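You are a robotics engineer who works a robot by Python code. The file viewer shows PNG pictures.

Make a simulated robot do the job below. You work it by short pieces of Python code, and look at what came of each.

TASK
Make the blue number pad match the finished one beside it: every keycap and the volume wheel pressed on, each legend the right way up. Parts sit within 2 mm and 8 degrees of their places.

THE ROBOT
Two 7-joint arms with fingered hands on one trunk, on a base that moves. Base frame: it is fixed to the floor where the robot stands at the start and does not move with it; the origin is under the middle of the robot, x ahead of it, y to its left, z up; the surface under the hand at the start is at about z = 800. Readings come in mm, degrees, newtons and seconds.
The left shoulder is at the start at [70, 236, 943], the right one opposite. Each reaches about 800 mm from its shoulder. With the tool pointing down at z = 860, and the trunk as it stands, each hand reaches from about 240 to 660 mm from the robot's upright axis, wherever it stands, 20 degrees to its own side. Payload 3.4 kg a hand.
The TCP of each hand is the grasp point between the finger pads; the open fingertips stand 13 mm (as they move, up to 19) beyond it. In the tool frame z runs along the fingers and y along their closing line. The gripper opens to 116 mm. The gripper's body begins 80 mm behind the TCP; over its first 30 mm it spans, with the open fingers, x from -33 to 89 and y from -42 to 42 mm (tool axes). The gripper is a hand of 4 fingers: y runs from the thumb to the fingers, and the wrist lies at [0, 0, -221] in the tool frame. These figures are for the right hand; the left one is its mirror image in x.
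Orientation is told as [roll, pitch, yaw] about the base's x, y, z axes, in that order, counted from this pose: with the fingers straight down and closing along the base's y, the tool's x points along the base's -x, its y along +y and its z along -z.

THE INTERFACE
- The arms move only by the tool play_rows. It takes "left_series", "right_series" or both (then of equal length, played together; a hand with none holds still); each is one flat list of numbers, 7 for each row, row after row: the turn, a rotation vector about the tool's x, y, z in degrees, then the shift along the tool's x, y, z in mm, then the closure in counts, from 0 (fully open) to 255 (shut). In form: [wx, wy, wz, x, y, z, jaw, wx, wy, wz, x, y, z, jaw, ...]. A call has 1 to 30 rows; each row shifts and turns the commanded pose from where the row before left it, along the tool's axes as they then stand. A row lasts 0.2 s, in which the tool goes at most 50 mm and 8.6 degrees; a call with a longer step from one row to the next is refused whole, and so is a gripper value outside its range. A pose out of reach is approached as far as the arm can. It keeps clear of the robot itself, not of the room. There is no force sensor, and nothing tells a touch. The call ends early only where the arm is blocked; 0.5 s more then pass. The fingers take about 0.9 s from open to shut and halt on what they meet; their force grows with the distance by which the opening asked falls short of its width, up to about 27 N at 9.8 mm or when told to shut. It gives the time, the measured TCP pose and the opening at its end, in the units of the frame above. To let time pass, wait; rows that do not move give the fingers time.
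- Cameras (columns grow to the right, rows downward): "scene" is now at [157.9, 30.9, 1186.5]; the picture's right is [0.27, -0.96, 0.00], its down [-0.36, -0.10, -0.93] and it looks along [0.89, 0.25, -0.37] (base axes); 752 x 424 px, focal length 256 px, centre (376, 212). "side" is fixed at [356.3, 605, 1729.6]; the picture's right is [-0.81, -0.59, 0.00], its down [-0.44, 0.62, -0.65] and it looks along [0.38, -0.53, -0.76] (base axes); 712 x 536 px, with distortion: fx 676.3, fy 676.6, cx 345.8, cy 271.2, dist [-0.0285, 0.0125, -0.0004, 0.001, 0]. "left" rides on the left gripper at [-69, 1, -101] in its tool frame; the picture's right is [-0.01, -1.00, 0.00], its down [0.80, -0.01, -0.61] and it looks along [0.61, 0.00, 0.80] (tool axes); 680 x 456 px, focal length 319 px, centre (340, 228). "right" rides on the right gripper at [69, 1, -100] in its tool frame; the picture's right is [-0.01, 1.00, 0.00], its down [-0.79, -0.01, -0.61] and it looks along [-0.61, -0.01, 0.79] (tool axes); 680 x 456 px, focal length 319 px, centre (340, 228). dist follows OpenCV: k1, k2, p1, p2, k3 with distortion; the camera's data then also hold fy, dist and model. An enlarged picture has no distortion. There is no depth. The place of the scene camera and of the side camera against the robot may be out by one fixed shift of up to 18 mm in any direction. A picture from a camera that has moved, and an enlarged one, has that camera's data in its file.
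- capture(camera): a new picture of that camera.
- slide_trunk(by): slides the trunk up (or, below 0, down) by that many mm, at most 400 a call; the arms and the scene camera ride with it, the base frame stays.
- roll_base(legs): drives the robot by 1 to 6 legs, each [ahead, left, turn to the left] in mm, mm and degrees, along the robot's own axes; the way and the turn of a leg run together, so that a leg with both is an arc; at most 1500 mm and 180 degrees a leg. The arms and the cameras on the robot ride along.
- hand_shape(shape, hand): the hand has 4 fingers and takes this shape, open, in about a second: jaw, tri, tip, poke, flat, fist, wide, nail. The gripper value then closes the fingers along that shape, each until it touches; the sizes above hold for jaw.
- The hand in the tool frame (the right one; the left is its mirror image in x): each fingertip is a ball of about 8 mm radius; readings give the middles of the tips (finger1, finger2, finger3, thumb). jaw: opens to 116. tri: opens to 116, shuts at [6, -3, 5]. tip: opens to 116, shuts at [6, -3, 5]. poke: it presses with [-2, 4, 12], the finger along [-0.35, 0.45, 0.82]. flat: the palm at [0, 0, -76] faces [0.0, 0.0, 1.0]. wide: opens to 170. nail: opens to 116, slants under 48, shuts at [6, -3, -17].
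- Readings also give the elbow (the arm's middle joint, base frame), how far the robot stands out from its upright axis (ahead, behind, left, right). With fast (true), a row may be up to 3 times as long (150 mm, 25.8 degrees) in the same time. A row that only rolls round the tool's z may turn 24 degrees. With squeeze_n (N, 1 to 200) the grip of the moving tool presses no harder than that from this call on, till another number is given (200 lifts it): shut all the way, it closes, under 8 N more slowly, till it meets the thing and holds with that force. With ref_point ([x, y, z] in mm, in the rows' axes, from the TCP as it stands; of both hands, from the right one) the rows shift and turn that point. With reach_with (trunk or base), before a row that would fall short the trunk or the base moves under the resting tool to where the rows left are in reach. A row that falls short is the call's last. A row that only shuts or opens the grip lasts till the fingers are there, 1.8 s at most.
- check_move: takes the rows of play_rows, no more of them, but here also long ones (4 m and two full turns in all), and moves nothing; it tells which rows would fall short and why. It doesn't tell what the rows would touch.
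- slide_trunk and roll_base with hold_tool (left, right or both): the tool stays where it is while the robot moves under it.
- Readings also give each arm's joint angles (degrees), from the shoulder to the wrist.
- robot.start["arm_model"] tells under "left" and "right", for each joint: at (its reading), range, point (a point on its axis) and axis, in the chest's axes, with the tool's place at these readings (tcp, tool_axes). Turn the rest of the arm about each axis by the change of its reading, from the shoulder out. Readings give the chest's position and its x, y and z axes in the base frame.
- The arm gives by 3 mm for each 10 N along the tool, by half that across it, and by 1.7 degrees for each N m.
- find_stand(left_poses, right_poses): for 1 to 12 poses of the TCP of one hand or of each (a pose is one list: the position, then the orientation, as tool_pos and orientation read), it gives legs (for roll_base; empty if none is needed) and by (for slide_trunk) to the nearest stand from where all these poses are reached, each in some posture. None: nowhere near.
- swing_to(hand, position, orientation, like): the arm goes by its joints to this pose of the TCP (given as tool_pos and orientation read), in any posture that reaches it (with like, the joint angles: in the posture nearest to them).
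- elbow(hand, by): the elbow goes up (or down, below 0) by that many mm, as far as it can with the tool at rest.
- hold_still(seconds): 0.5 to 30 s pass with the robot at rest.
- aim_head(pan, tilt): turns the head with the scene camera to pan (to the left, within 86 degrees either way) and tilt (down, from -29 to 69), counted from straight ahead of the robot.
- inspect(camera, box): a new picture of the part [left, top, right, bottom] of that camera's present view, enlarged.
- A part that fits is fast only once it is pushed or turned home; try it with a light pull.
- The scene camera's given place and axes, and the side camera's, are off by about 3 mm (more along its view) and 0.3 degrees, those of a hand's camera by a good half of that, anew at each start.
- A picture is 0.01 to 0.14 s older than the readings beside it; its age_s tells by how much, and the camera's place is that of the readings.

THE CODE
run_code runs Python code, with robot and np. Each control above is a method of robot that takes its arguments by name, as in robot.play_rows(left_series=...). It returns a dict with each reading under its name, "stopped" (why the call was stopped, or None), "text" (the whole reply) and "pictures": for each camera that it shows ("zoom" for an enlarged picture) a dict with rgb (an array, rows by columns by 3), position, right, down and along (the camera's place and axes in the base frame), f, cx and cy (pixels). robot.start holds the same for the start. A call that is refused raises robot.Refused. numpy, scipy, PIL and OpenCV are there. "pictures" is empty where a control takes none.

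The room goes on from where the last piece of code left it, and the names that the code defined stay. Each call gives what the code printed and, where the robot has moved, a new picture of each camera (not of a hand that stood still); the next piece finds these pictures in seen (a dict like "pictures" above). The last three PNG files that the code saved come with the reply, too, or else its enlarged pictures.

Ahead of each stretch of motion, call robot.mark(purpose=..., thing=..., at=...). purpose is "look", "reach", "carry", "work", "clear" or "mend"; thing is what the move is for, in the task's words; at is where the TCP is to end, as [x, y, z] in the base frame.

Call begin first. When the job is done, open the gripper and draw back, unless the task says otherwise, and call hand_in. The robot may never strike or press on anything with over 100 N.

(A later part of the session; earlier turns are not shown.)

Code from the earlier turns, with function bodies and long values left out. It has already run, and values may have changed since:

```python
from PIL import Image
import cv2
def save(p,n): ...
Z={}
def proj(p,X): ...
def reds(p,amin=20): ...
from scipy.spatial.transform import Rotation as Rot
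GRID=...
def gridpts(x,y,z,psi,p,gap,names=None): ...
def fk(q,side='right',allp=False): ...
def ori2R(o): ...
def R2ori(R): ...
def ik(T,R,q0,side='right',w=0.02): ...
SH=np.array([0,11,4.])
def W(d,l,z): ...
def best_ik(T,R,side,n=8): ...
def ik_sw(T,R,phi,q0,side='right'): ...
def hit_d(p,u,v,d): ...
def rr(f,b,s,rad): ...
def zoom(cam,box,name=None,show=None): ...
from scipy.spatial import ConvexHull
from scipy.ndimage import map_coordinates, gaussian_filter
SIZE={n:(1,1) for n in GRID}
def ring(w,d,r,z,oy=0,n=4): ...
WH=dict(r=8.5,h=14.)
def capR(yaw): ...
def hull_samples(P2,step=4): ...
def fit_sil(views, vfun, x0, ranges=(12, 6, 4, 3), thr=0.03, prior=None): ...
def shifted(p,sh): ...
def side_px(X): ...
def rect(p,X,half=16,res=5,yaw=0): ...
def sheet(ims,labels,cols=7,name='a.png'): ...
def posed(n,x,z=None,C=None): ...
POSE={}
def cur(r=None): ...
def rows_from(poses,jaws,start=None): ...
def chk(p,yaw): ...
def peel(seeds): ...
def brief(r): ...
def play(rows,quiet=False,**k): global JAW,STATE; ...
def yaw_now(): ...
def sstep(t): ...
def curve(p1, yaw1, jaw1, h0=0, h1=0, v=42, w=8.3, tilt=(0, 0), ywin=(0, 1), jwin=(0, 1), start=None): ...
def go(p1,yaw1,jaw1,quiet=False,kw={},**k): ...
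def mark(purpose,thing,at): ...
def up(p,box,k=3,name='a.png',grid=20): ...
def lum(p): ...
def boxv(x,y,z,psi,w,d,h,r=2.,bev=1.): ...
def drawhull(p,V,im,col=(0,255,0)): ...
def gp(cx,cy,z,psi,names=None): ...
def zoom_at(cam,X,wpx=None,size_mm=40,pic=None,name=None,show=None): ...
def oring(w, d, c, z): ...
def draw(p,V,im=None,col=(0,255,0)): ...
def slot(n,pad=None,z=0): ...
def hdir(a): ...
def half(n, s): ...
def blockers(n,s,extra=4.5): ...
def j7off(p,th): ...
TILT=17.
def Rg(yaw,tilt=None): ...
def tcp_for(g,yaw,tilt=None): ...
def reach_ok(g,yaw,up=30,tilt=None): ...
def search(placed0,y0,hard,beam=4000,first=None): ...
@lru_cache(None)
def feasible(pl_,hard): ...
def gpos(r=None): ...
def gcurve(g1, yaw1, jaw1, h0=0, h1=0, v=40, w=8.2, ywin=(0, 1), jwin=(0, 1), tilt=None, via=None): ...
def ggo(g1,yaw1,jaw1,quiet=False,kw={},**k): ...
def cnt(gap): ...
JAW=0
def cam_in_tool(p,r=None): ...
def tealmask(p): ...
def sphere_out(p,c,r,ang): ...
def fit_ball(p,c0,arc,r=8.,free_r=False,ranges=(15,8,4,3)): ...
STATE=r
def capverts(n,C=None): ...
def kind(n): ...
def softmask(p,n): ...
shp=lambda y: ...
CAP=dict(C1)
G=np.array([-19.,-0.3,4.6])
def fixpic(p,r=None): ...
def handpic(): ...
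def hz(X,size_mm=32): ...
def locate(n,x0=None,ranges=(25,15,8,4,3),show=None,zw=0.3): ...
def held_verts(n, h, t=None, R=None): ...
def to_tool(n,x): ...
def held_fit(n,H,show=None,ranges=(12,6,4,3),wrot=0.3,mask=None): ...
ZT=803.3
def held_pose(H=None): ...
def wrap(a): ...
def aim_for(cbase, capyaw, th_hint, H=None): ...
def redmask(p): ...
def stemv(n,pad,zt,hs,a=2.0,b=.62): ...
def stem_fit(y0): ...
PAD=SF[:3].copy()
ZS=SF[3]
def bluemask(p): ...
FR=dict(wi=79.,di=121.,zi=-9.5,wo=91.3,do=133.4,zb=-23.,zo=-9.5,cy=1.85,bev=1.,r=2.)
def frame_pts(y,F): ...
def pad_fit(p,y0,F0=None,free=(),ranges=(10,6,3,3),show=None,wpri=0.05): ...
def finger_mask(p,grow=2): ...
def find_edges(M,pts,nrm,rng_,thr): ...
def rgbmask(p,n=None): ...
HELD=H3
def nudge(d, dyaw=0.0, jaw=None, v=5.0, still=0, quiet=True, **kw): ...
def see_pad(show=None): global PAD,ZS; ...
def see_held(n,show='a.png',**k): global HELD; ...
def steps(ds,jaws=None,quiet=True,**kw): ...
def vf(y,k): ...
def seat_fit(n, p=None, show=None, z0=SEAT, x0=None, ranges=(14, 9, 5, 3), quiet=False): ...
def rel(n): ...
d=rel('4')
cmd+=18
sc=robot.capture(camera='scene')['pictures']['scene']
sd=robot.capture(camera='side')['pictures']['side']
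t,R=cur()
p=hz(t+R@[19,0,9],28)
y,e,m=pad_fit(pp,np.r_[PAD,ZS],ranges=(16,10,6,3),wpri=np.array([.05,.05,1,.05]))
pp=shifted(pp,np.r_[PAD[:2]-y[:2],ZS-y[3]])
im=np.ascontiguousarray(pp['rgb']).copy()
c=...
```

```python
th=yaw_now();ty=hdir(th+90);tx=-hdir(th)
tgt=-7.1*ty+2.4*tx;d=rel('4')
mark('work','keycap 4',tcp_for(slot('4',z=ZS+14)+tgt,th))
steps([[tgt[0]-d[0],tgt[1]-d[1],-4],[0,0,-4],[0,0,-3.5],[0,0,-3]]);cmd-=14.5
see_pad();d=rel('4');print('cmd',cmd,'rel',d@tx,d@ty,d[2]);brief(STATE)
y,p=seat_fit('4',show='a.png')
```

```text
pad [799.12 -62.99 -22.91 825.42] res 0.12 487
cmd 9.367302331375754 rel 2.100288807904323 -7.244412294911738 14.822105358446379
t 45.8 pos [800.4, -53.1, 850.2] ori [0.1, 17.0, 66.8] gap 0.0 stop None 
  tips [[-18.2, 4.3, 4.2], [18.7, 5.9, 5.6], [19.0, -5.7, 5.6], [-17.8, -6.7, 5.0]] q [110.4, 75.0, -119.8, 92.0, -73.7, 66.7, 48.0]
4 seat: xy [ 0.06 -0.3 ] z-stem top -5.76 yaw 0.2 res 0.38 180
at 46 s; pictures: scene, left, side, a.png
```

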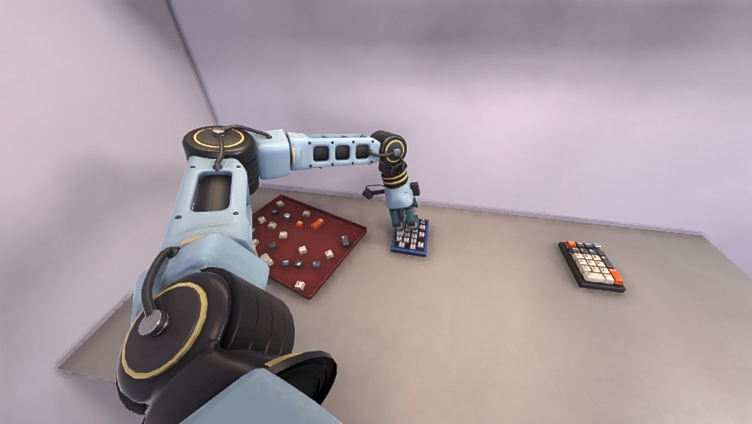

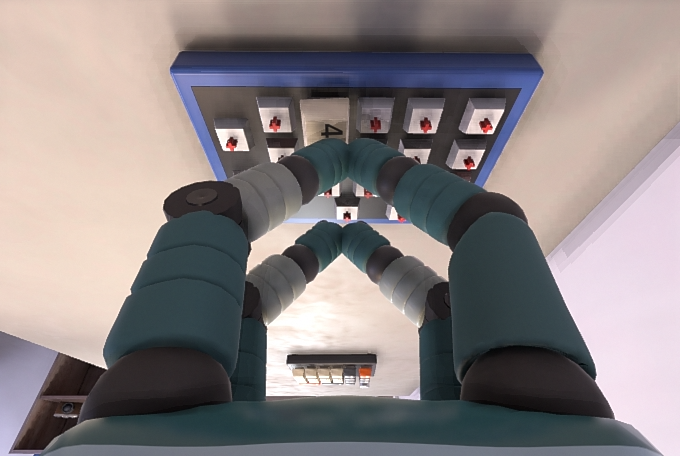

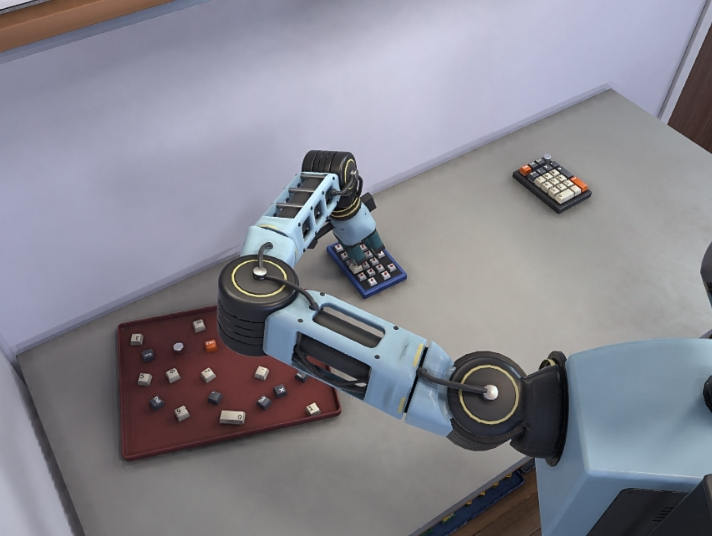

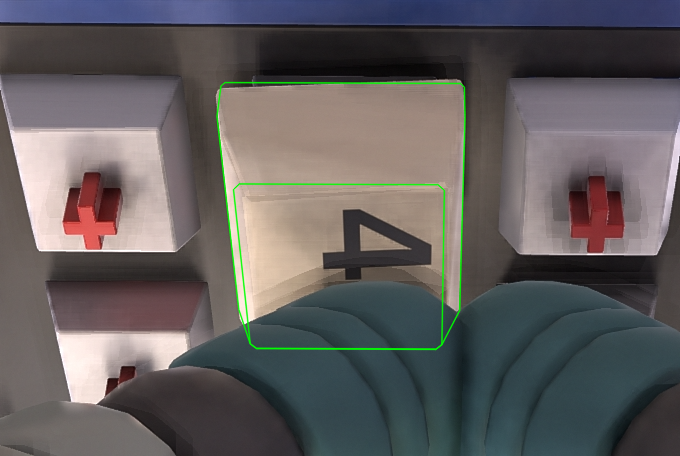

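```python
# commanded pose, kept by adding up the rows and pulled slowly toward the readings
t,R=cur();CMD=[t-[0,0,14.82-9.6],R.copy()]
_play=play;CORR=np.eye(3)
def cur(r=None):
    r=r or STATE;t,R=np.array(r['left_tool_pos'],float),ori2R(r['left_orientation'])
    g=t+R@G;R=CORR@R;return g-R@G,R
def play(rows,quiet=False,loaded=False,**k):
    global CORR
    r=_play(rows,quiet,**k);CORR=np.eye(3)
    for w in np.reshape(rows,(-1,7)):
        CMD[0]=CMD[0]+CMD[1]@w[3:6];CMD[1]=CMD[1]@Rot.from_rotvec(np.radians(w[:3])).as_matrix()
    t,R=cur();e=(t+R@G)-(CMD[0]+CMD[1]@G);er=Rot.from_matrix(R@CMD[1].T).as_rotvec()
    if not loaded:
        a=0.2 if np.linalg.norm(e)<3.5 and not r['stopped'] else 1.
        if a==1: print('!! reading off the command by',e.round(1),np.degrees(er).round(1))
        g=CMD[0]+CMD[1]@G+a*e;CMD[1]=Rot.from_rotvec(a*er).as_matrix()@CMD[1];CMD[0]=g-CMD[1]@G
    r['err']=e;return r
def steps(ds,jaws=None,quiet=True,dyaw=0.,**kw):
    p,R=CMD;g=p+R@G;poses=[]
    for i,d in enumerate(ds):
        g=g+np.asarray(d,float)
        if i==0 and dyaw: R=Rot.from_euler('z',dyaw,degrees=True).as_matrix()@R
        poses.append((g-R@G,R))
    rows=np.reshape(rows_from(poses,[JAW]*len(ds) if jaws is None else jaws,start=tuple(CMD)),(-1,7));rows[np.abs(rows)<1e-6]=0
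    return play([float(a) for a in rows.ravel()],quiet,**kw)
def arc(g1,yaw1,jaw1,h0,h1,tilt=None,v=40,w=8.2,jwin=(.1,.4),lift=0,pre=()):
    # straight up by lift, then an arch to g1; the turn is made in the high part
    tilt=TILT if tilt is None else tilt
    Ra=CMD[1];p0=CMD[0]+Ra@G;y0=R2ori(Ra)[2];y0+=360*round((yaw_now()-y0)/360);ez=np.array([0,0,1.]);p1=np.array(g1,float)
    poses=[];J=[]
    for k in range(1,int(np.ceil(lift/8))+1): poses.append((p0+ez*min(8*k,lift)-Ra@G,Ra));J.append(JAW)
    p0=p0+ez*lift;t=np.linspace(0,1,400)[:,None]
    P=(1-t)**3*p0+3*(1-t)**2*t*(p0+ez*h0)+3*(1-t)*t**2*(p1+ez*h1)+t**3*p1;t=t[:,0]
    a=np.clip((t-.04)/.9,0,1);Y=y0+(yaw1-y0)*a
    e0=Rot.from_matrix(ori2R([0,0,y0]).T@Ra).as_rotvec();e1=np.radians([0,tilt,0]);de=np.degrees(np.linalg.norm(e1-e0))*np.diff(a)
    c=np.r_[0,np.cumsum(np.maximum(np.linalg.norm(np.diff(P,axis=0),axis=1)/v,np.hypot(np.diff(Y),de)/w))]+1e-9*np.arange(400)
    n=int(np.ceil(c[-1]+1.3));wts=np.ones(n)
    if n>=4: wts[0]=.6;wts[-2]=.8;wts[-1]=.3
    for i,u in enumerate(np.interp(np.cumsum(wts)/wts.sum()*c[-1],c,t)):
        R=ori2R([0,0,np.interp(u,t,Y)])@Rot.from_rotvec(e0+(e1-e0)*np.interp(u,t,a)).as_matrix()
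        poses.append((np.array([np.interp(u,t,P[:,k]) for k in range(3)])-R@G,R));J.append(JAW+(jaw1-JAW)*np.clip(((i+1)/n-jwin[0])/(jwin[1]-jwin[0]),0,1))
    rows=rows_from(poses,J,start=tuple(CMD))
    if len(rows)>210: # long turn: one call, with longer rows
        return arc(g1,yaw1,jaw1,h0,h1,tilt,v,w*1.12,jwin,lift)
    big=np.linalg.norm(np.reshape(rows,(-1,7))[:,:3],axis=1).max()>8.55
    txt=robot.check_move(left_series=rows)['text']
    if not txt.startswith('every row'): print(txt);raise RuntimeError('out of reach')
    r=play(rows,True,**({'fast':True} if big else {}));print('arrived, off by',r['err'].round(1),'rows',len(rows)//7,'q',r['left_joint angles'],'t',r['time_s']);return r
PADW=np.array([799.1,-63.2,-23.08]);ZSW=824.9;SEAT=-5.9
def pad_fit6(p,y0,ranges=(16,10,6,3,3),show=None):
    M=bluemask(p);teal=finger_mask(p,2);c=gpos()
    def vf(y,k): return (frame_pts(y,FR)[k]-c)@Rot.from_rotvec(np.radians([y[4],y[5],0])).as_matrix().T+c
    x0=np.r_[y0,0,0]
    y,e,m=fit_sil([(p,np.where(teal,np.nan,-M)),(p,np.where(teal,np.nan,M))],vf,x0,ranges=ranges,thr=0.05,prior=lambda y:(y-x0)*[.05,.05,.3,.05,2,2])
    if show:
        im=np.ascontiguousarray(p['rgb']).copy()
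        for k in(0,1): drawhull(p,vf(y,k),im)
        Image.fromarray(im).save(show)
    return y,e,m
def see_pad(show=None,upd=True):
    global PAD,ZS,CORR,PADW,ZSW
    CORR=np.eye(3);p=hz(np.r_[PADW[:2],815],140)
    y,e,m=pad_fit6(p,np.r_[PADW,ZSW],ranges=(22,14,8,4,3,3),show=show);print('pad',y.round(2),'res',round(e,2),m)
    PAD=y[:3].copy();ZS=y[3];CORR=Rot.from_rotvec(-np.radians([y[4],y[5],0])).as_matrix()
    if upd and e<.3: PADW+=.15*(PAD-PADW);ZSW+=.15*(ZS-ZSW)
    return p
NAME=lambda n:'volume wheel' if n=='wheel' else 'keycap '+n
def reach(n,s,a,lift=8,tilt=None,hov=20,h0=30):
    global TH,KS
    KS=s;TH=a+wrap(POSE[n][2]+s-a) if n!='wheel' else a;g=np.r_[POSE[n][:2],ZT+10.6]
    mark('reach',NAME(n),tcp_for(g,TH,tilt))
    arc(g+[0,0,hov],TH,cnt(2*half(n,s)+9),h0,30,tilt,lift=lift,jwin=(.05,.3))
ZT=803.2
reach('Num',270,60,lift=14)
x,p=locate('Num',show='a.png',ranges=(45,25,15,8,4,3))
```

```text
arrived, off by [ 1.8 -0.9  1. ] rows 14 q [115.0, 92.3, -121.9, 39.7, -69.4, 91.4, -24.1] t 49.2
Num at [975.44 310.57 149.68 803.75] res 0.17 147
at 49 s; pictures: scene, left, side, a.png
```

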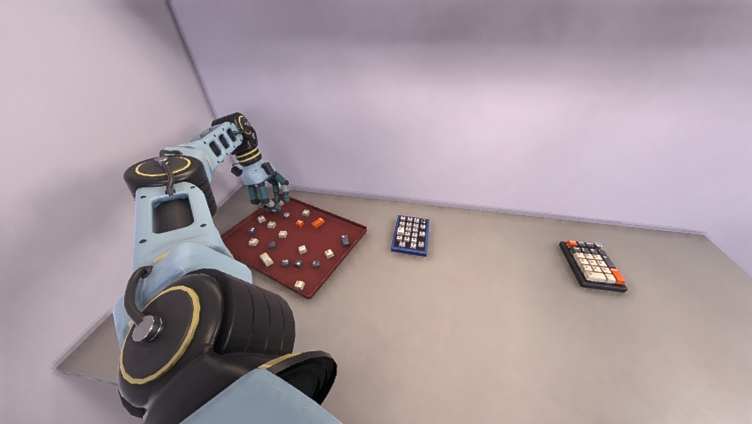

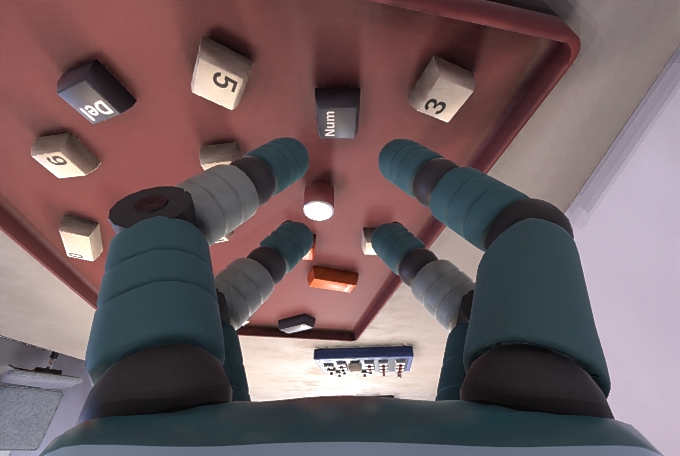

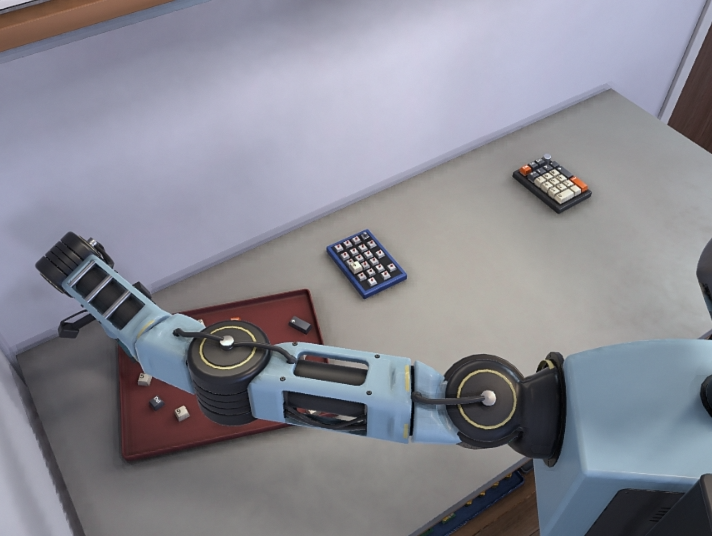

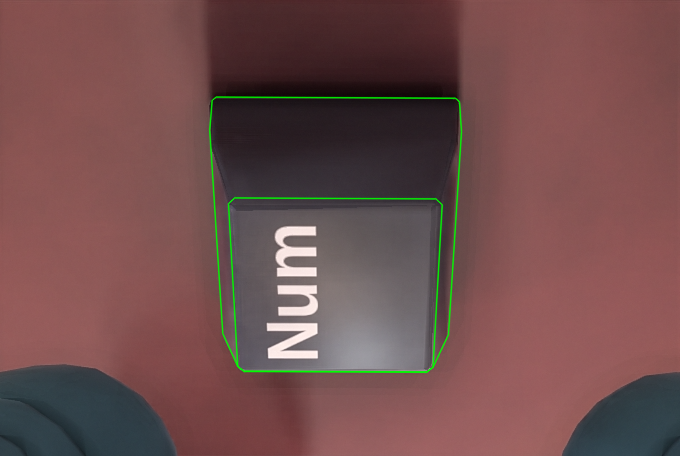

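```python
def locate(n,x0=None,ranges=(40,25,15,8),show=None,zw=0.3,quiet=False):
    x0=np.r_[POSE[n],ZT] if x0 is None else x0
    p=hz(posed(n,x0,z=x0[3]).mean(0),36 if SIZE.get(n,(1,1))==(1,1) else 54)
    vf=lambda y,k:posed(n,y,z=y[3]);pr=lambda y:np.array([(y[3]-x0[3])*zw])
    M=softmask(p,n);M[finger_mask(p)]=np.nan
    x,e,m=fit_sil([(p,M)],vf,x0,ranges=ranges,prior=pr)
    x,e,m=fit_sil([(p,rgbmask(p))],vf,x,ranges=(5,4,3),prior=pr)
    g=gpos();u=-hdir(yaw_now());d=np.r_[x[:2],0]-g
    if not quiet: print(n,'at',x.round(2),'res',round(e,2),m,'| cap-pinch x,y',round(d@u,2),round(d@hdir(yaw_now()+90),2),'delta',round(g[2]-x[3]-CAP['h'],2))
    if show: Image.fromarray(draw(p,posed(n,x,z=x[3]))).save(show)
    return x,p
x,p=locate('Num',show='a.png')
pw=hz(np.r_[POSE['wheel'][:2],811],34)
def wv(y,r,h):
    a=np.linspace(0,2*np.pi,32,endpoint=False);c=np.c_[np.cos(a),np.sin(a)]
    return np.r_[np.c_[c*r,np.zeros(32)],np.c_[c*r,np.full(32,h-.8)],np.c_[c*(r-.8),np.full(32,h)]]+[y[0],y[1],y[2]]
x0=np.r_[POSE['wheel'][:2],x[3],8,15]
y,e,m=fit_sil([(pw,rgbmask(pw))],lambda y,k:wv(y,y[3],y[4]),x0,ranges=(25,15,8,4,3),prior=lambda y:(y-x0)*[.05,.05,10,.1,.1]);print(y.round(2),e,m)
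Image.fromarray(draw(pw,wv(y,y[3],y[4]))).save('b.png')
```

```text
Num at [975.21 310.39 149.86 803.34] res 0.61 234 | cap-pinch x,y 0.54 2.49 delta 21.37
[943.24 274.6  803.34   5.17  19.69] 0.9972754753046964 80
at 49 s; pictures: a.png, b.png
```

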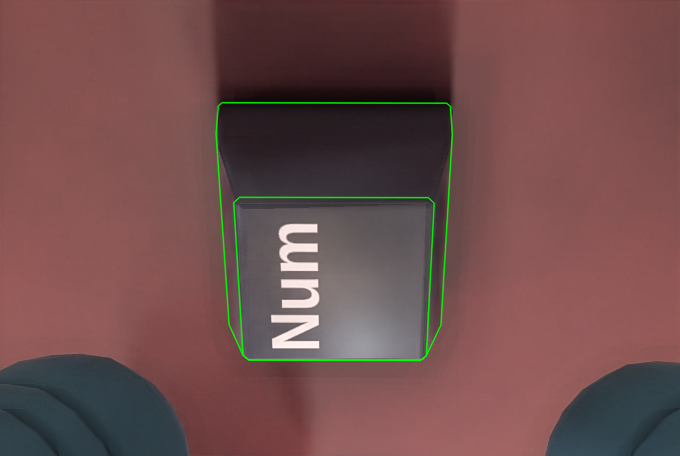

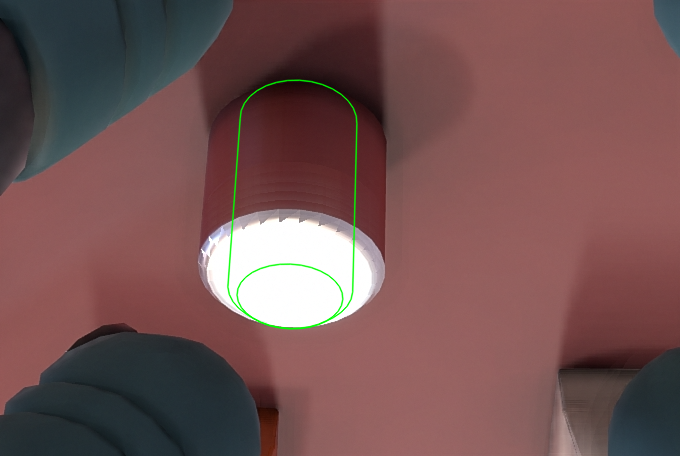

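```python
POSE['wheel'][:2]=[942,272];WH.update(r=7.9,h=15.3)
def pick(n,x,dz=-0.3,sq=5,show='a.png',xoff=0.,close=255):
    global HELD
    th=yaw_now();dyaw=wrap(x[2]+KS-th) if n!='wheel' else 0
    hgt=CAP['h']
    d=np.r_[x[:2],x[3]+hgt+dz]-hdir(th)*xoff-gpos()
    g0=CMD[0]+CMD[1]@G;Ra=CMD[1];R1=Rg(R2ori(Ra)[2]+dyaw);rv=Rot.from_matrix(Ra.T@R1).as_rotvec();poses=[]
    for a,b in[(.65,.4),(1,.72),(1,.92),(1,1)]:
        R=Ra@Rot.from_rotvec(rv*a).as_matrix();poses.append((g0+d*[a,a,b]-R@G,R))
    rows=rows_from(poses,[JAW]*4,start=tuple(CMD))+[0.]*6+[JAW]+[0.]*6+[float(close)]
    play(rows,True,loaded=True,squeeze_n=sq)
    x2,p=locate(n,x,ranges=(25,15,8),show=show,zw=.1);HELD=to_tool(n,x2)
    print('gap',STATE['left_finger_gap'],'tips',STATE['left_fingertips'][0],STATE['left_fingertips'][3],'t',STATE['time_s']);return x2
TILT=21.
x=pick('Num',x)
```

```text
Num at [973.18 310.81 149.88 803.95] res 0.53 167 | cap-pinch x,y 1.06 1.28 delta 0.39
gap 8.7 tips [-19.6, 15.9, 5.4] [-17.9, -13.4, 5.8] t 51.2
at 51 s; pictures: scene, left, side, a.png
```

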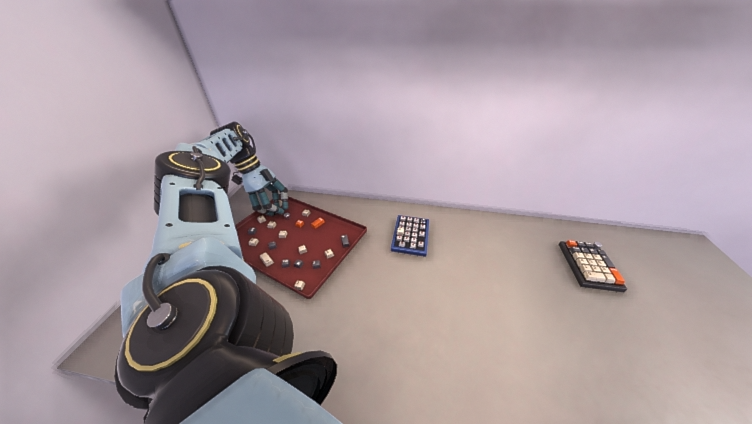

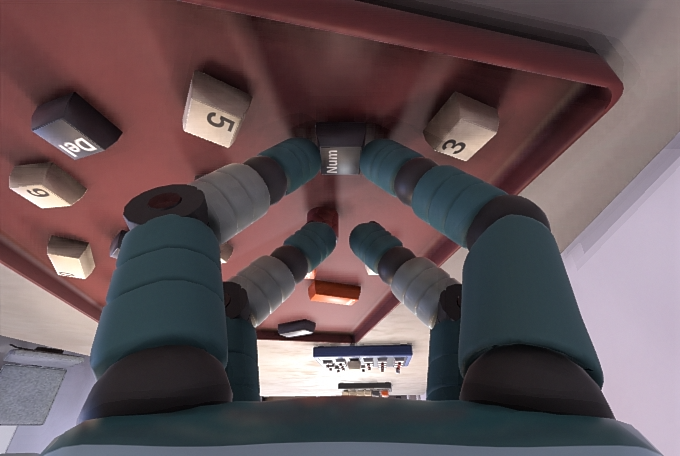

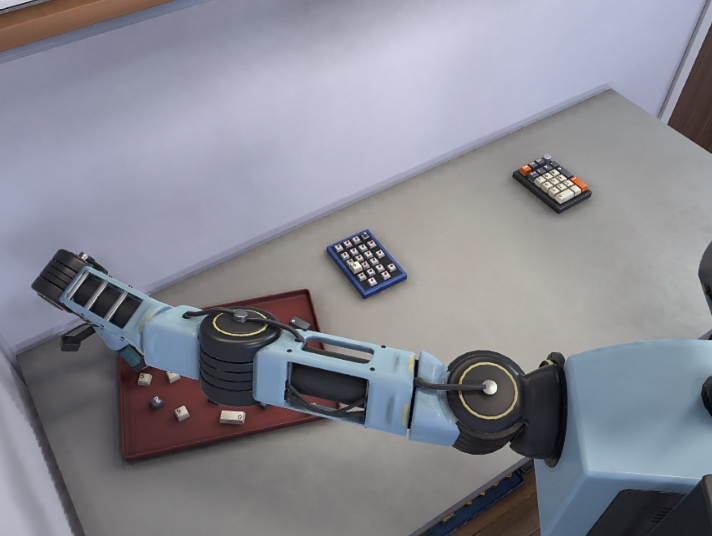

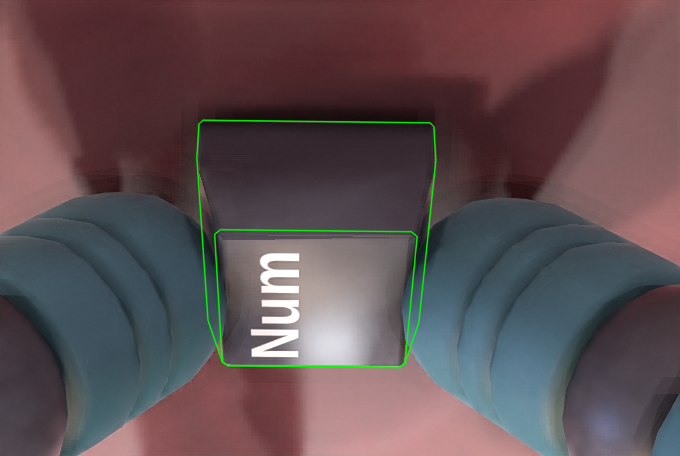

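```python
def carry(n,b,hov=7.,lift=12,show='a.png'):
    g,th=aim_for(slot(n,PADW,ZSW+hov),PADW[2],b)
    mark('carry',NAME(n),tcp_for(g-[0,0,hov+3],th))
    arc(g,th,JAW,45,35,lift=lift)
    see_pad();return see_held(n,show,ranges=(22,14,9,6,4,3))
off,dy=carry('Num',-113)
```

```text
arrived, off by [ 0.7  0.4 -0.9] rows 25 q [103.5, 52.3, -116.7, 73.6, -89.6, 94.1, -124.8] t 56.8
pad [ 7.9979e+02 -6.2440e+01 -2.3060e+01  8.2453e+02 -5.0000e-02  9.0000e-02] res 0.12 234
held shift [-0.02  0.02 -1.27] rot [-0.6  1.2  0.1] res 0.35 163 | base-pinch [  1.64   0.49 -11.74]
cap-stem top [ 0.08 -0.38  5.15] yaw err -0.17 tilt [0.9 0.7] gap 7.1 tips y [15.1, 6.0, -7.1, -11.6]
at 57 s; pictures: scene, left, side, a.png
```

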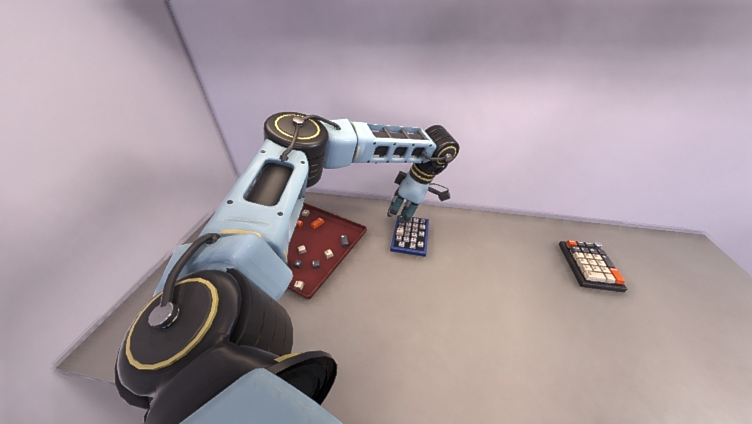

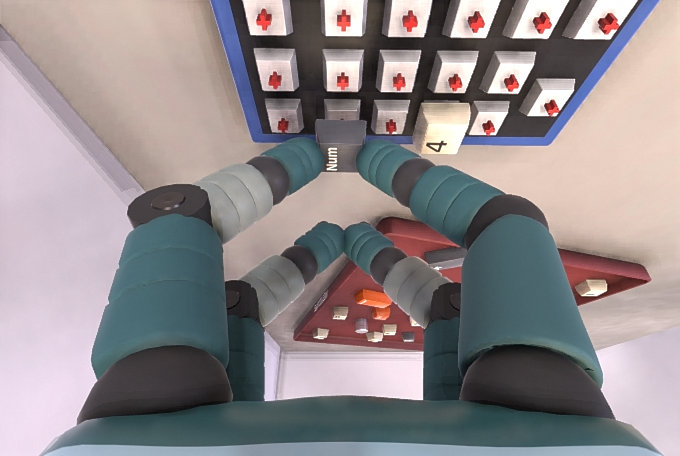

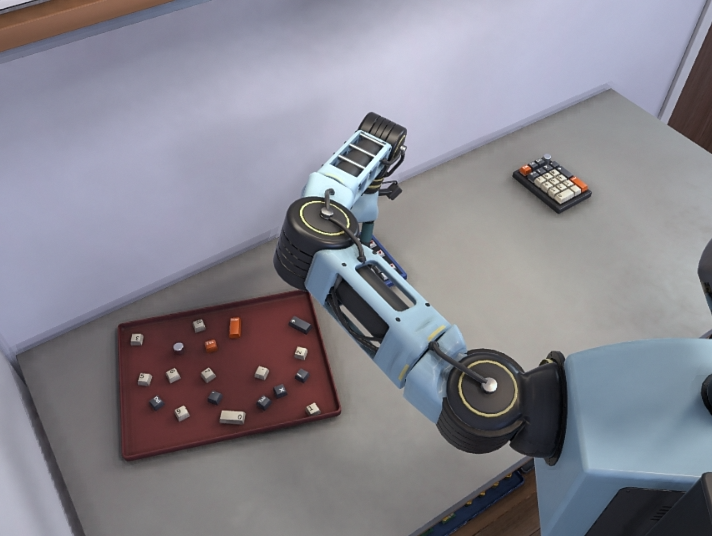

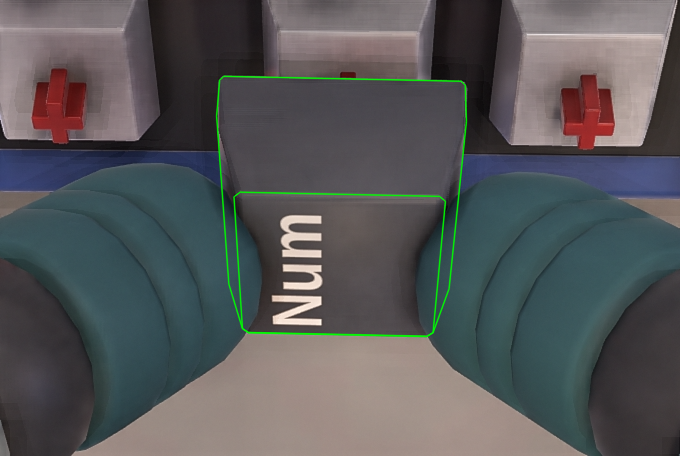

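```python
def lower(n,off,dy,zto=-2.5):
    dz=zto-off[2];z1=min(0,max(dz,2.-off[2]))
    ds=[[-off[0],-off[1],z1*.6],[0,0,z1*.4]]+[[0,0,(dz-z1)/2]]*2
    steps(ds,dyaw=-dy if abs(dy)>.6 else 0,loaded=True)
    see_pad();return see_held(n,'a.png',ranges=(14,9,6,4,3))
off,dy=lower('Num',off,dy)
def release(n,s,up=10.5):
    j=cnt(2*half(n,s)+4)
    steps([[0,0,0],[0,0,up/2],[0,0,up/2]],jaws=[j]*3)
    see_pad();y,p=seat_fit(n,show='b.png',z0=SEAT,ranges=(25,14,9,5,3));return y
if np.linalg.norm(off[:2])<1.2 and off[2]<-1.2: y=release('Num',270)
```

```text
pad [ 7.9976e+02 -6.2720e+01 -2.3040e+01  8.2570e+02 -1.0000e-01  1.5000e-01] res 0.11 231
held shift [-0.08 -0.09  0.05] rot [-0.6  0.2  0.4] res 0.21 164 | base-pinch [  1.55   0.48 -11.68]
cap-stem top [-0.46  0.05 -2.94] yaw err 0.24 tilt [1.1 0.9] gap 7.1 tips y [15.1, 6.0, -7.1, -11.6]
pad [ 7.9979e+02 -6.2660e+01 -2.3120e+01  8.2543e+02 -1.0000e-01  5.0000e-02] res 0.12 255
Num seat: xy [-0.29 -0.4 ] z-stem top -5.92 yaw 0.3 res 0.17 193
at 60 s; pictures: scene, left, side, a.png, b.png
```

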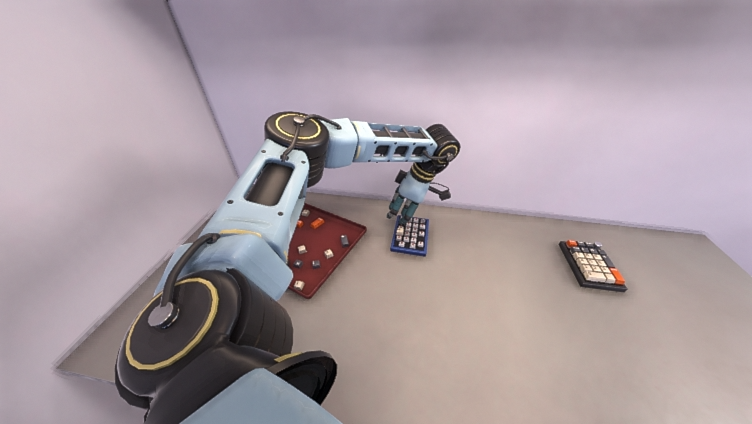

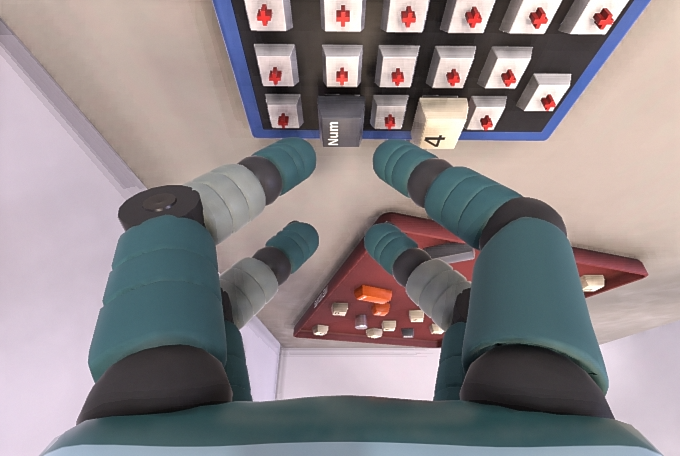

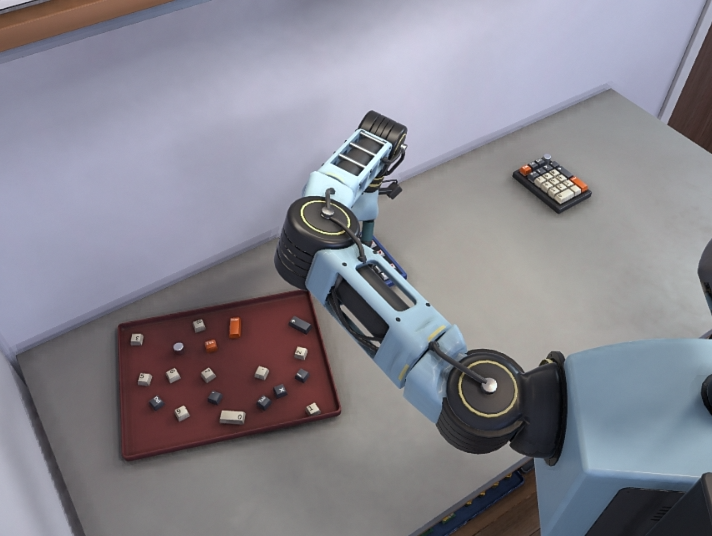

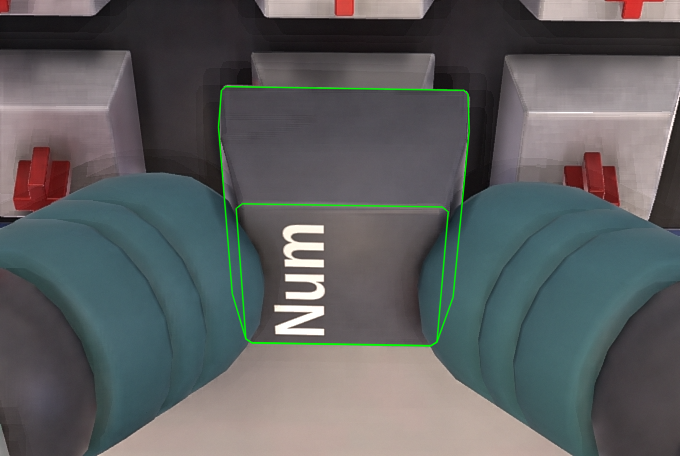

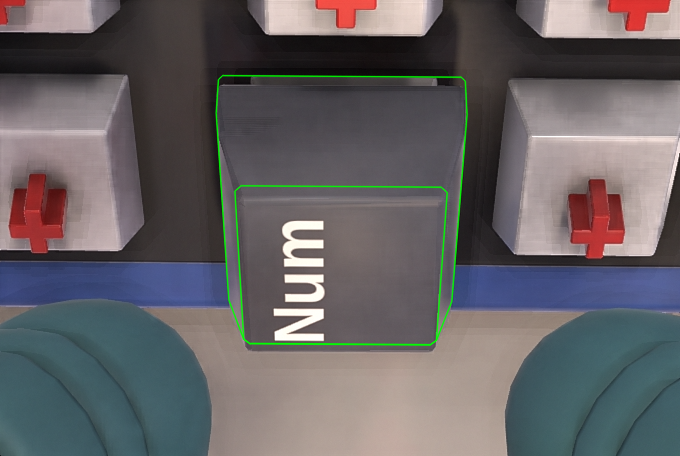

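```python
def edge_score(p,M,V):
    P2=proj(p,V);hs=hull_samples(P2);i,j,t,nr=hs[:,0].astype(int),hs[:,1].astype(int),hs[:,2:3],hs[:,3:];P=P2[i]*(1-t)+P2[j]*t
    v=[np.stack([map_coordinates(M[...,c],[(P+s*nr)[:,1],(P+s*nr)[:,0]],order=1,mode='nearest') for c in range(3)],-1) for s in(-1.3,1.3)]
    return float(np.nansum(np.minimum(np.linalg.norm(v[0]-v[1],axis=1),0.3)))
def seat_fit(n,p=None,show=None,z0=SEAT,quiet=False,zs=(-.5,.3,1.1,2,3),ranges=None):
    c=slot(n,z=ZS+z0);p=p or hz(c+[0,0,5],34 if SIZE.get(n,(1,1))==(1,1) else 52);M=rgbmask(p)
    vf=lambda y,k:capverts(n)@capR(PAD[2]+y[3]).T+c+y[:3];best=None
    for z in zs:
        y,e,m=fit_sil([(p,M)],vf,[0,0,z,0],ranges=(7,5,3),prior=lambda y:y*[1,1,.1,.3]);sc=edge_score(p,M,vf(y,0))
        if best is None or sc>best[0]: best=(sc,y,e,m)
    sc,y,e,m=best
    if not quiet: print(n,'seat: xy',y[:2].round(2),'z-stem top',round(y[2]+z0,2),'yaw',round(y[3],1),'res',round(e,2),m)
    if show: Image.fromarray(draw(p,vf(y,0))).save(show)
    return y,p
seat_fit('Num',show='a.png');seat_fit('4',show='b.png');
```

```text
Num seat: xy [-0.02  0.23] z-stem top -5.85 yaw 0.3 res 0.19 243
4 seat: xy [-0.12 -0.06] z-stem top -5.15 yaw 0.0 res 0.32 237
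at 60 s; pictures: a.png, b.png
```

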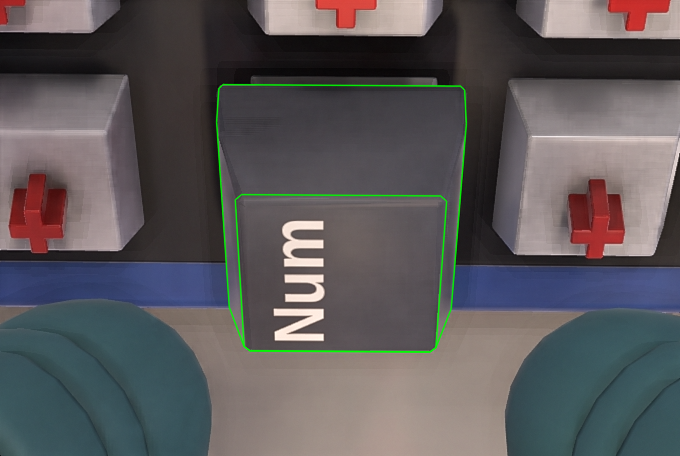

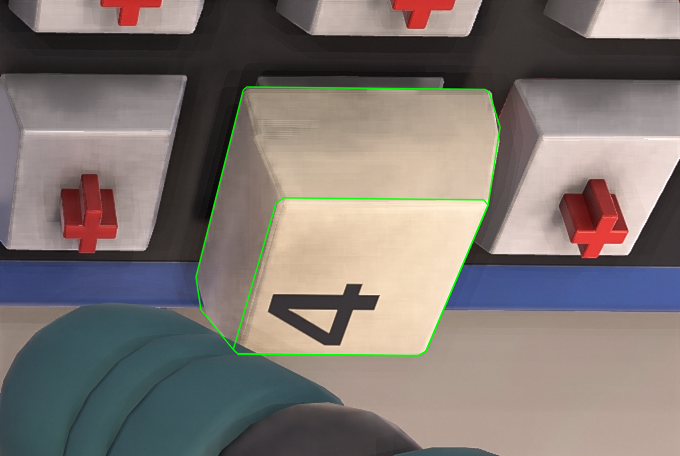

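```python
ZC=14.9
def press(n,force=15,oy=-6.0,ox=2.4,show='a.png',zc=None):
    th=yaw_now();ty=hdir(th+90);tx=-hdir(th);tgt=oy*ty+ox*tx;d=rel(n);zc=zc or ZC
    mark('work',NAME(n),tcp_for(slot(n,z=ZS+zc)+tgt,th))
    dz=zc-force*.3-d[2]
    steps([[tgt[0]-d[0],tgt[1]-d[1],0],[0,0,0],[0,0,dz*.55],[0,0,dz*.3],[0,0,dz*.15]],jaws=[250,255,255,255,255],loaded=True,squeeze_n=5)
    see_pad(upd=False);d=rel(n);print('pressed: pinch',np.round([d@tx,d@ty,d[2]],2),'force about',round((d[2]-zc+force*.3)/.3),'tips',STATE['left_fingertips'][0],STATE['left_fingertips'][3],'t',STATE['time_s'])
    if show: seat_fit(n,show=show,zs=(0,.6))
press('Num',show='b.png')
DONE=['4','Num']
TILT=17.
reach('7',0,-102,lift=14)
x,p=locate('7',show='a.png')
```

```text
pad [ 7.9996e+02 -6.4100e+01 -2.3010e+01  8.2515e+02 -1.0000e-01  1.0000e-01] res 0.13 259
pressed: pinch [ 2.79 -5.78 15.75] force about 18 tips [-19.2, 5.4, 4.7] [-18.2, -4.8, 4.3] t 61.6
Num seat: xy [-0.49 -0.07] z-stem top -5.6 yaw -0.1 res 0.13 182
arrived, off by [-1.1 -0.9  0.2] rows 12 q [104.9, 113.8, -105.2, 101.4, -110.2, 99.1, -145.7] t 64.6
7 at [ 868.55  279.28 -102.75  803.48] res 0.22 236 | cap-pinch x,y 0.16 -0.95 delta 20.44
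at 65 s; pictures: scene, left, side, b.png, a.png
```

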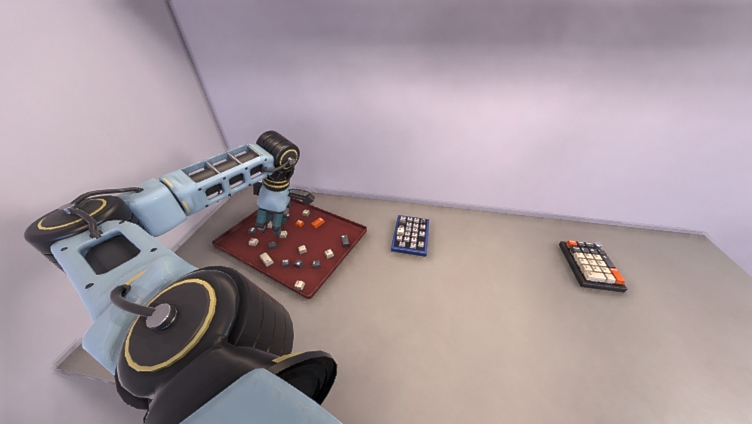

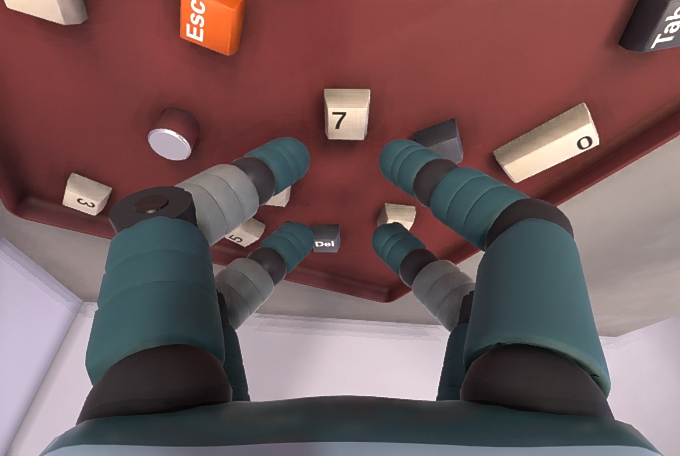

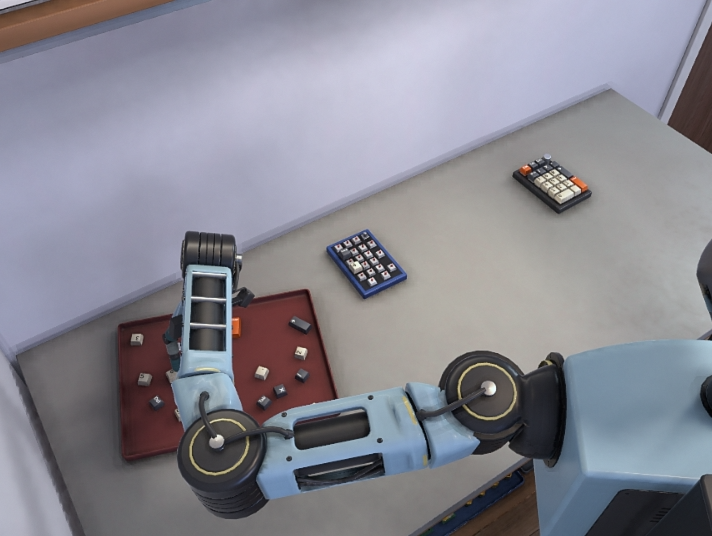

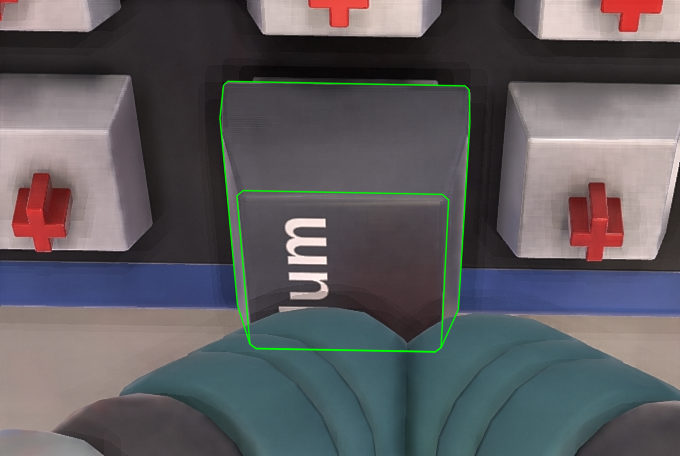

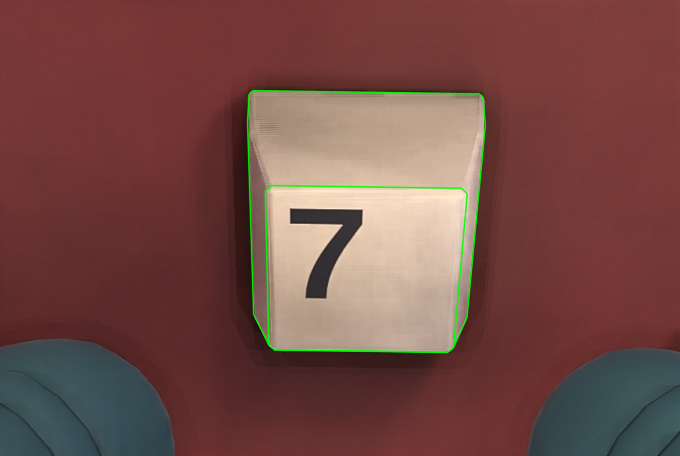

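```python
x=pick('7',x,sq=3,show='b.png')
off,dy=carry('7',-23,hov=7.5)
```

```text
7 at [ 872.2   279.51 -102.79  803.32] res 0.18 161 | cap-pinch x,y 0.65 1.05 delta 0.9
gap 9.2 tips [-19.4, 14.8, 4.8] [-19.1, -13.0, 4.8] t 66.7
arrived, off by [ 0.5  1.7 -1.5] rows 14 q [99.3, 59.1, -109.4, 68.8, -69.5, 93.2, -45.8] t 70.2
pad [ 7.9805e+02 -6.0750e+01 -2.3120e+01  8.2399e+02 -6.6000e-01 -1.0000e-01] res 0.18 312
held shift [-0.04 -0.67 -0.52] rot [-0.2  0.6 -0.4] res 0.15 167 | base-pinch [ -0.26   0.68 -11.49]
cap-stem top [ 1.81 -1.03  6.59] yaw err -0.36 tilt [ 0.8 -0.5] gap 6.1 tips y [13.9, 3.8, -8.1, -13.0]
at 70 s; pictures: scene, left, side, b.png, a.png
```

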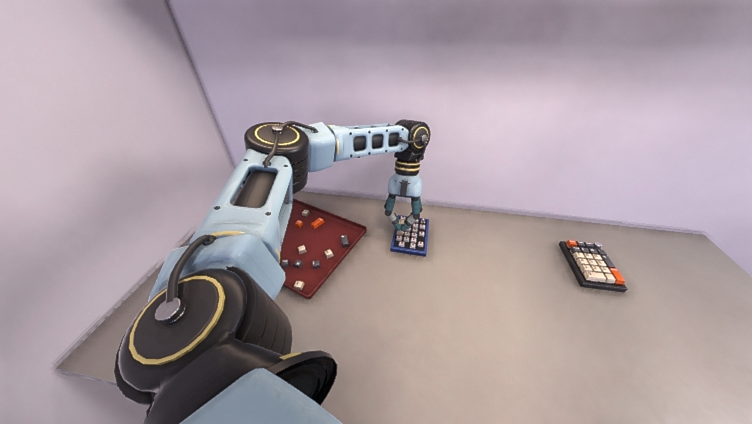

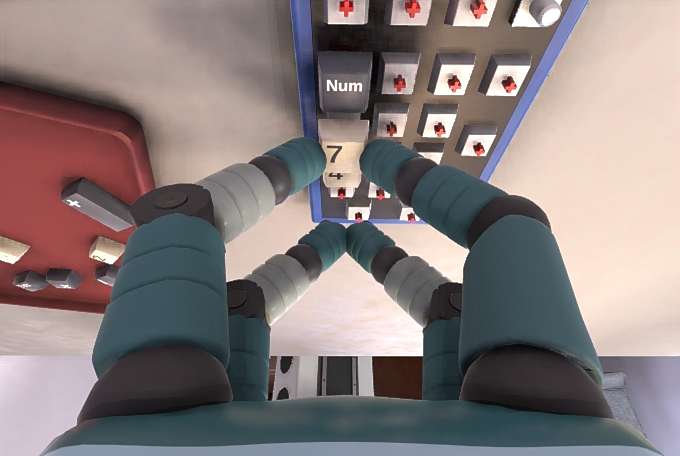

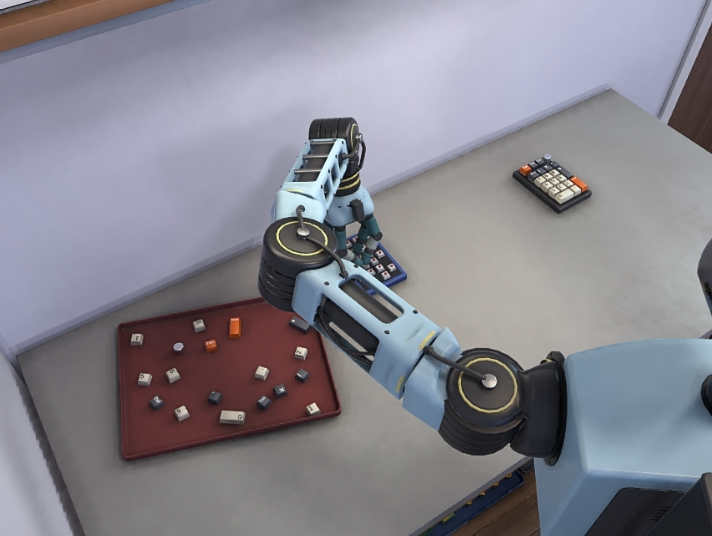

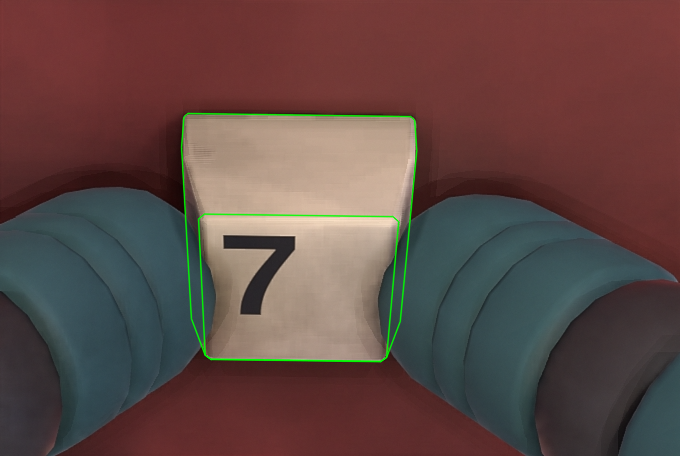

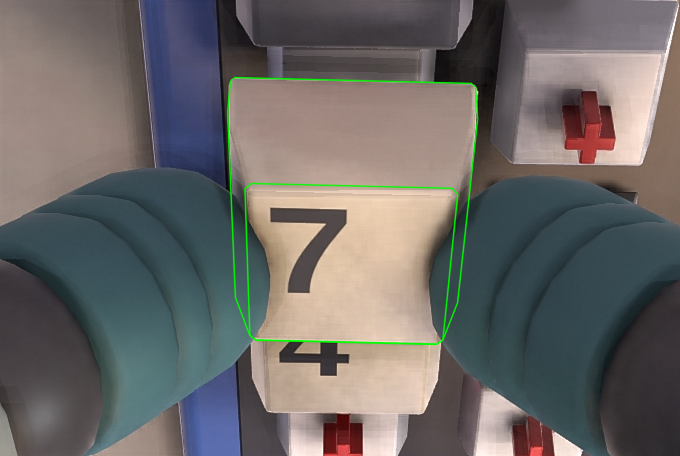

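```python
def stem_obs(p,y,vfp,skip=()):
    m=(redmask(p)>0.45).astype(np.uint8);k,l,st,c=cv2.connectedComponentsWithStats(m);out=[]
    for n in GRID:
        if n in DONE or n in skip: continue
        V=vfp(y,stemv(n,y[:3],y[3],4.3,1.88));P=proj(p,V);lo=P.min(0)-2;hi=P.max(0)+2
        if lo.min()<0 or hi[0]>679 or hi[1]>455: continue
        S=np.zeros((int((hi[1]-lo[1])*6)+1,int((hi[0]-lo[0])*6)+1),np.uint8)
        for Q in(P[:8],P[8:]): cv2.fillConvexPoly(S,np.round((Q[ConvexHull(Q).vertices]-lo)*6).astype(np.int32),1)
        yy,xx=np.nonzero(S);cm=lo+np.array([xx.mean(),yy.mean()])/6;ar=len(xx)/36
        if k<2: continue
        i=1+np.argmin(np.linalg.norm(c[1:]-cm,axis=1)+1e3*(st[1:,4]<20))
        if np.linalg.norm(c[i]-cm)<9 and .82<st[i,4]/ar<1.2: out.append((n,c[i]-(cm-P.mean(0))))
    return out
def pad_fit6(p,y0,ranges=(16,10,6,3,3),show=None):
    M=bluemask(p);teal=finger_mask(p,2);c=gpos()
    vfp=lambda y,V:(V-c)@Rot.from_rotvec(np.radians([y[4],y[5],0])).as_matrix().T+c
    vf=lambda y,k:vfp(y,frame_pts(y,FR)[k]);x0=np.r_[y0,0,0];views=[(p,np.where(teal,np.nan,-M)),(p,np.where(teal,np.nan,M))]
    pr=lambda y:(y-x0)*[.05,.05,.3,.05,2,2]
    y,e,m=fit_sil(views,vf,x0,ranges=ranges,thr=0.05,prior=pr)
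    so=stem_obs(p,y,vfp)
    if so:
        rs=lambda y:np.concatenate([proj(p,vfp(y,stemv(n,y[:3],y[3],4.3,1.88))).mean(0)-o for n,o in so])
        r0=np.abs(rs(y)).mean()
        y,e,m=fit_sil(views,vf,y,ranges=(3,3),thr=0.05,prior=lambda y:np.r_[pr(y),np.tile(rs(y),5)])
        print('   stems',len(so),'res',round(r0,2),'->',round(np.abs(rs(y)).mean(),2))
    if show:
        im=np.ascontiguousarray(p['rgb']).copy()
        for k in(0,1): drawhull(p,vf(y,k),im)
        for n,o in so: V=vfp(y,stemv(n,y[:3],y[3],4.3,1.88));drawhull(p,V[:8],im);drawhull(p,V[8:],im)
        Image.fromarray(cv2.resize(im,None,fx=1.5,fy=1.5)).save(show)
    return y,e,m
np.set_printoptions(suppress=True)
see_pad('b.png',upd=False);off,dy=see_held('7',None);seat_fit('Num');
```

```text
stems 3 res 2.07 -> 0.19
pad [798.81 -61.45 -23.14 824.6   -0.08  -0.14] res 0.19 339
held shift [-0.04 -0.02  0.01] rot [-0.1  0.4  0.1] res 0.14 169 | base-pinch [ -0.31   0.55 -11.49]
cap-stem top [ 0.99 -0.45  5.99] yaw err -0.21 tilt [1.2 0.2] gap 6.1 tips y [13.9, 3.8, -8.1, -13.0]
Num seat: xy [-0.13 -0.1 ] z-stem top -5.62 yaw -0.1 res 0.15 257
at 70 s; pictures: b.png
```

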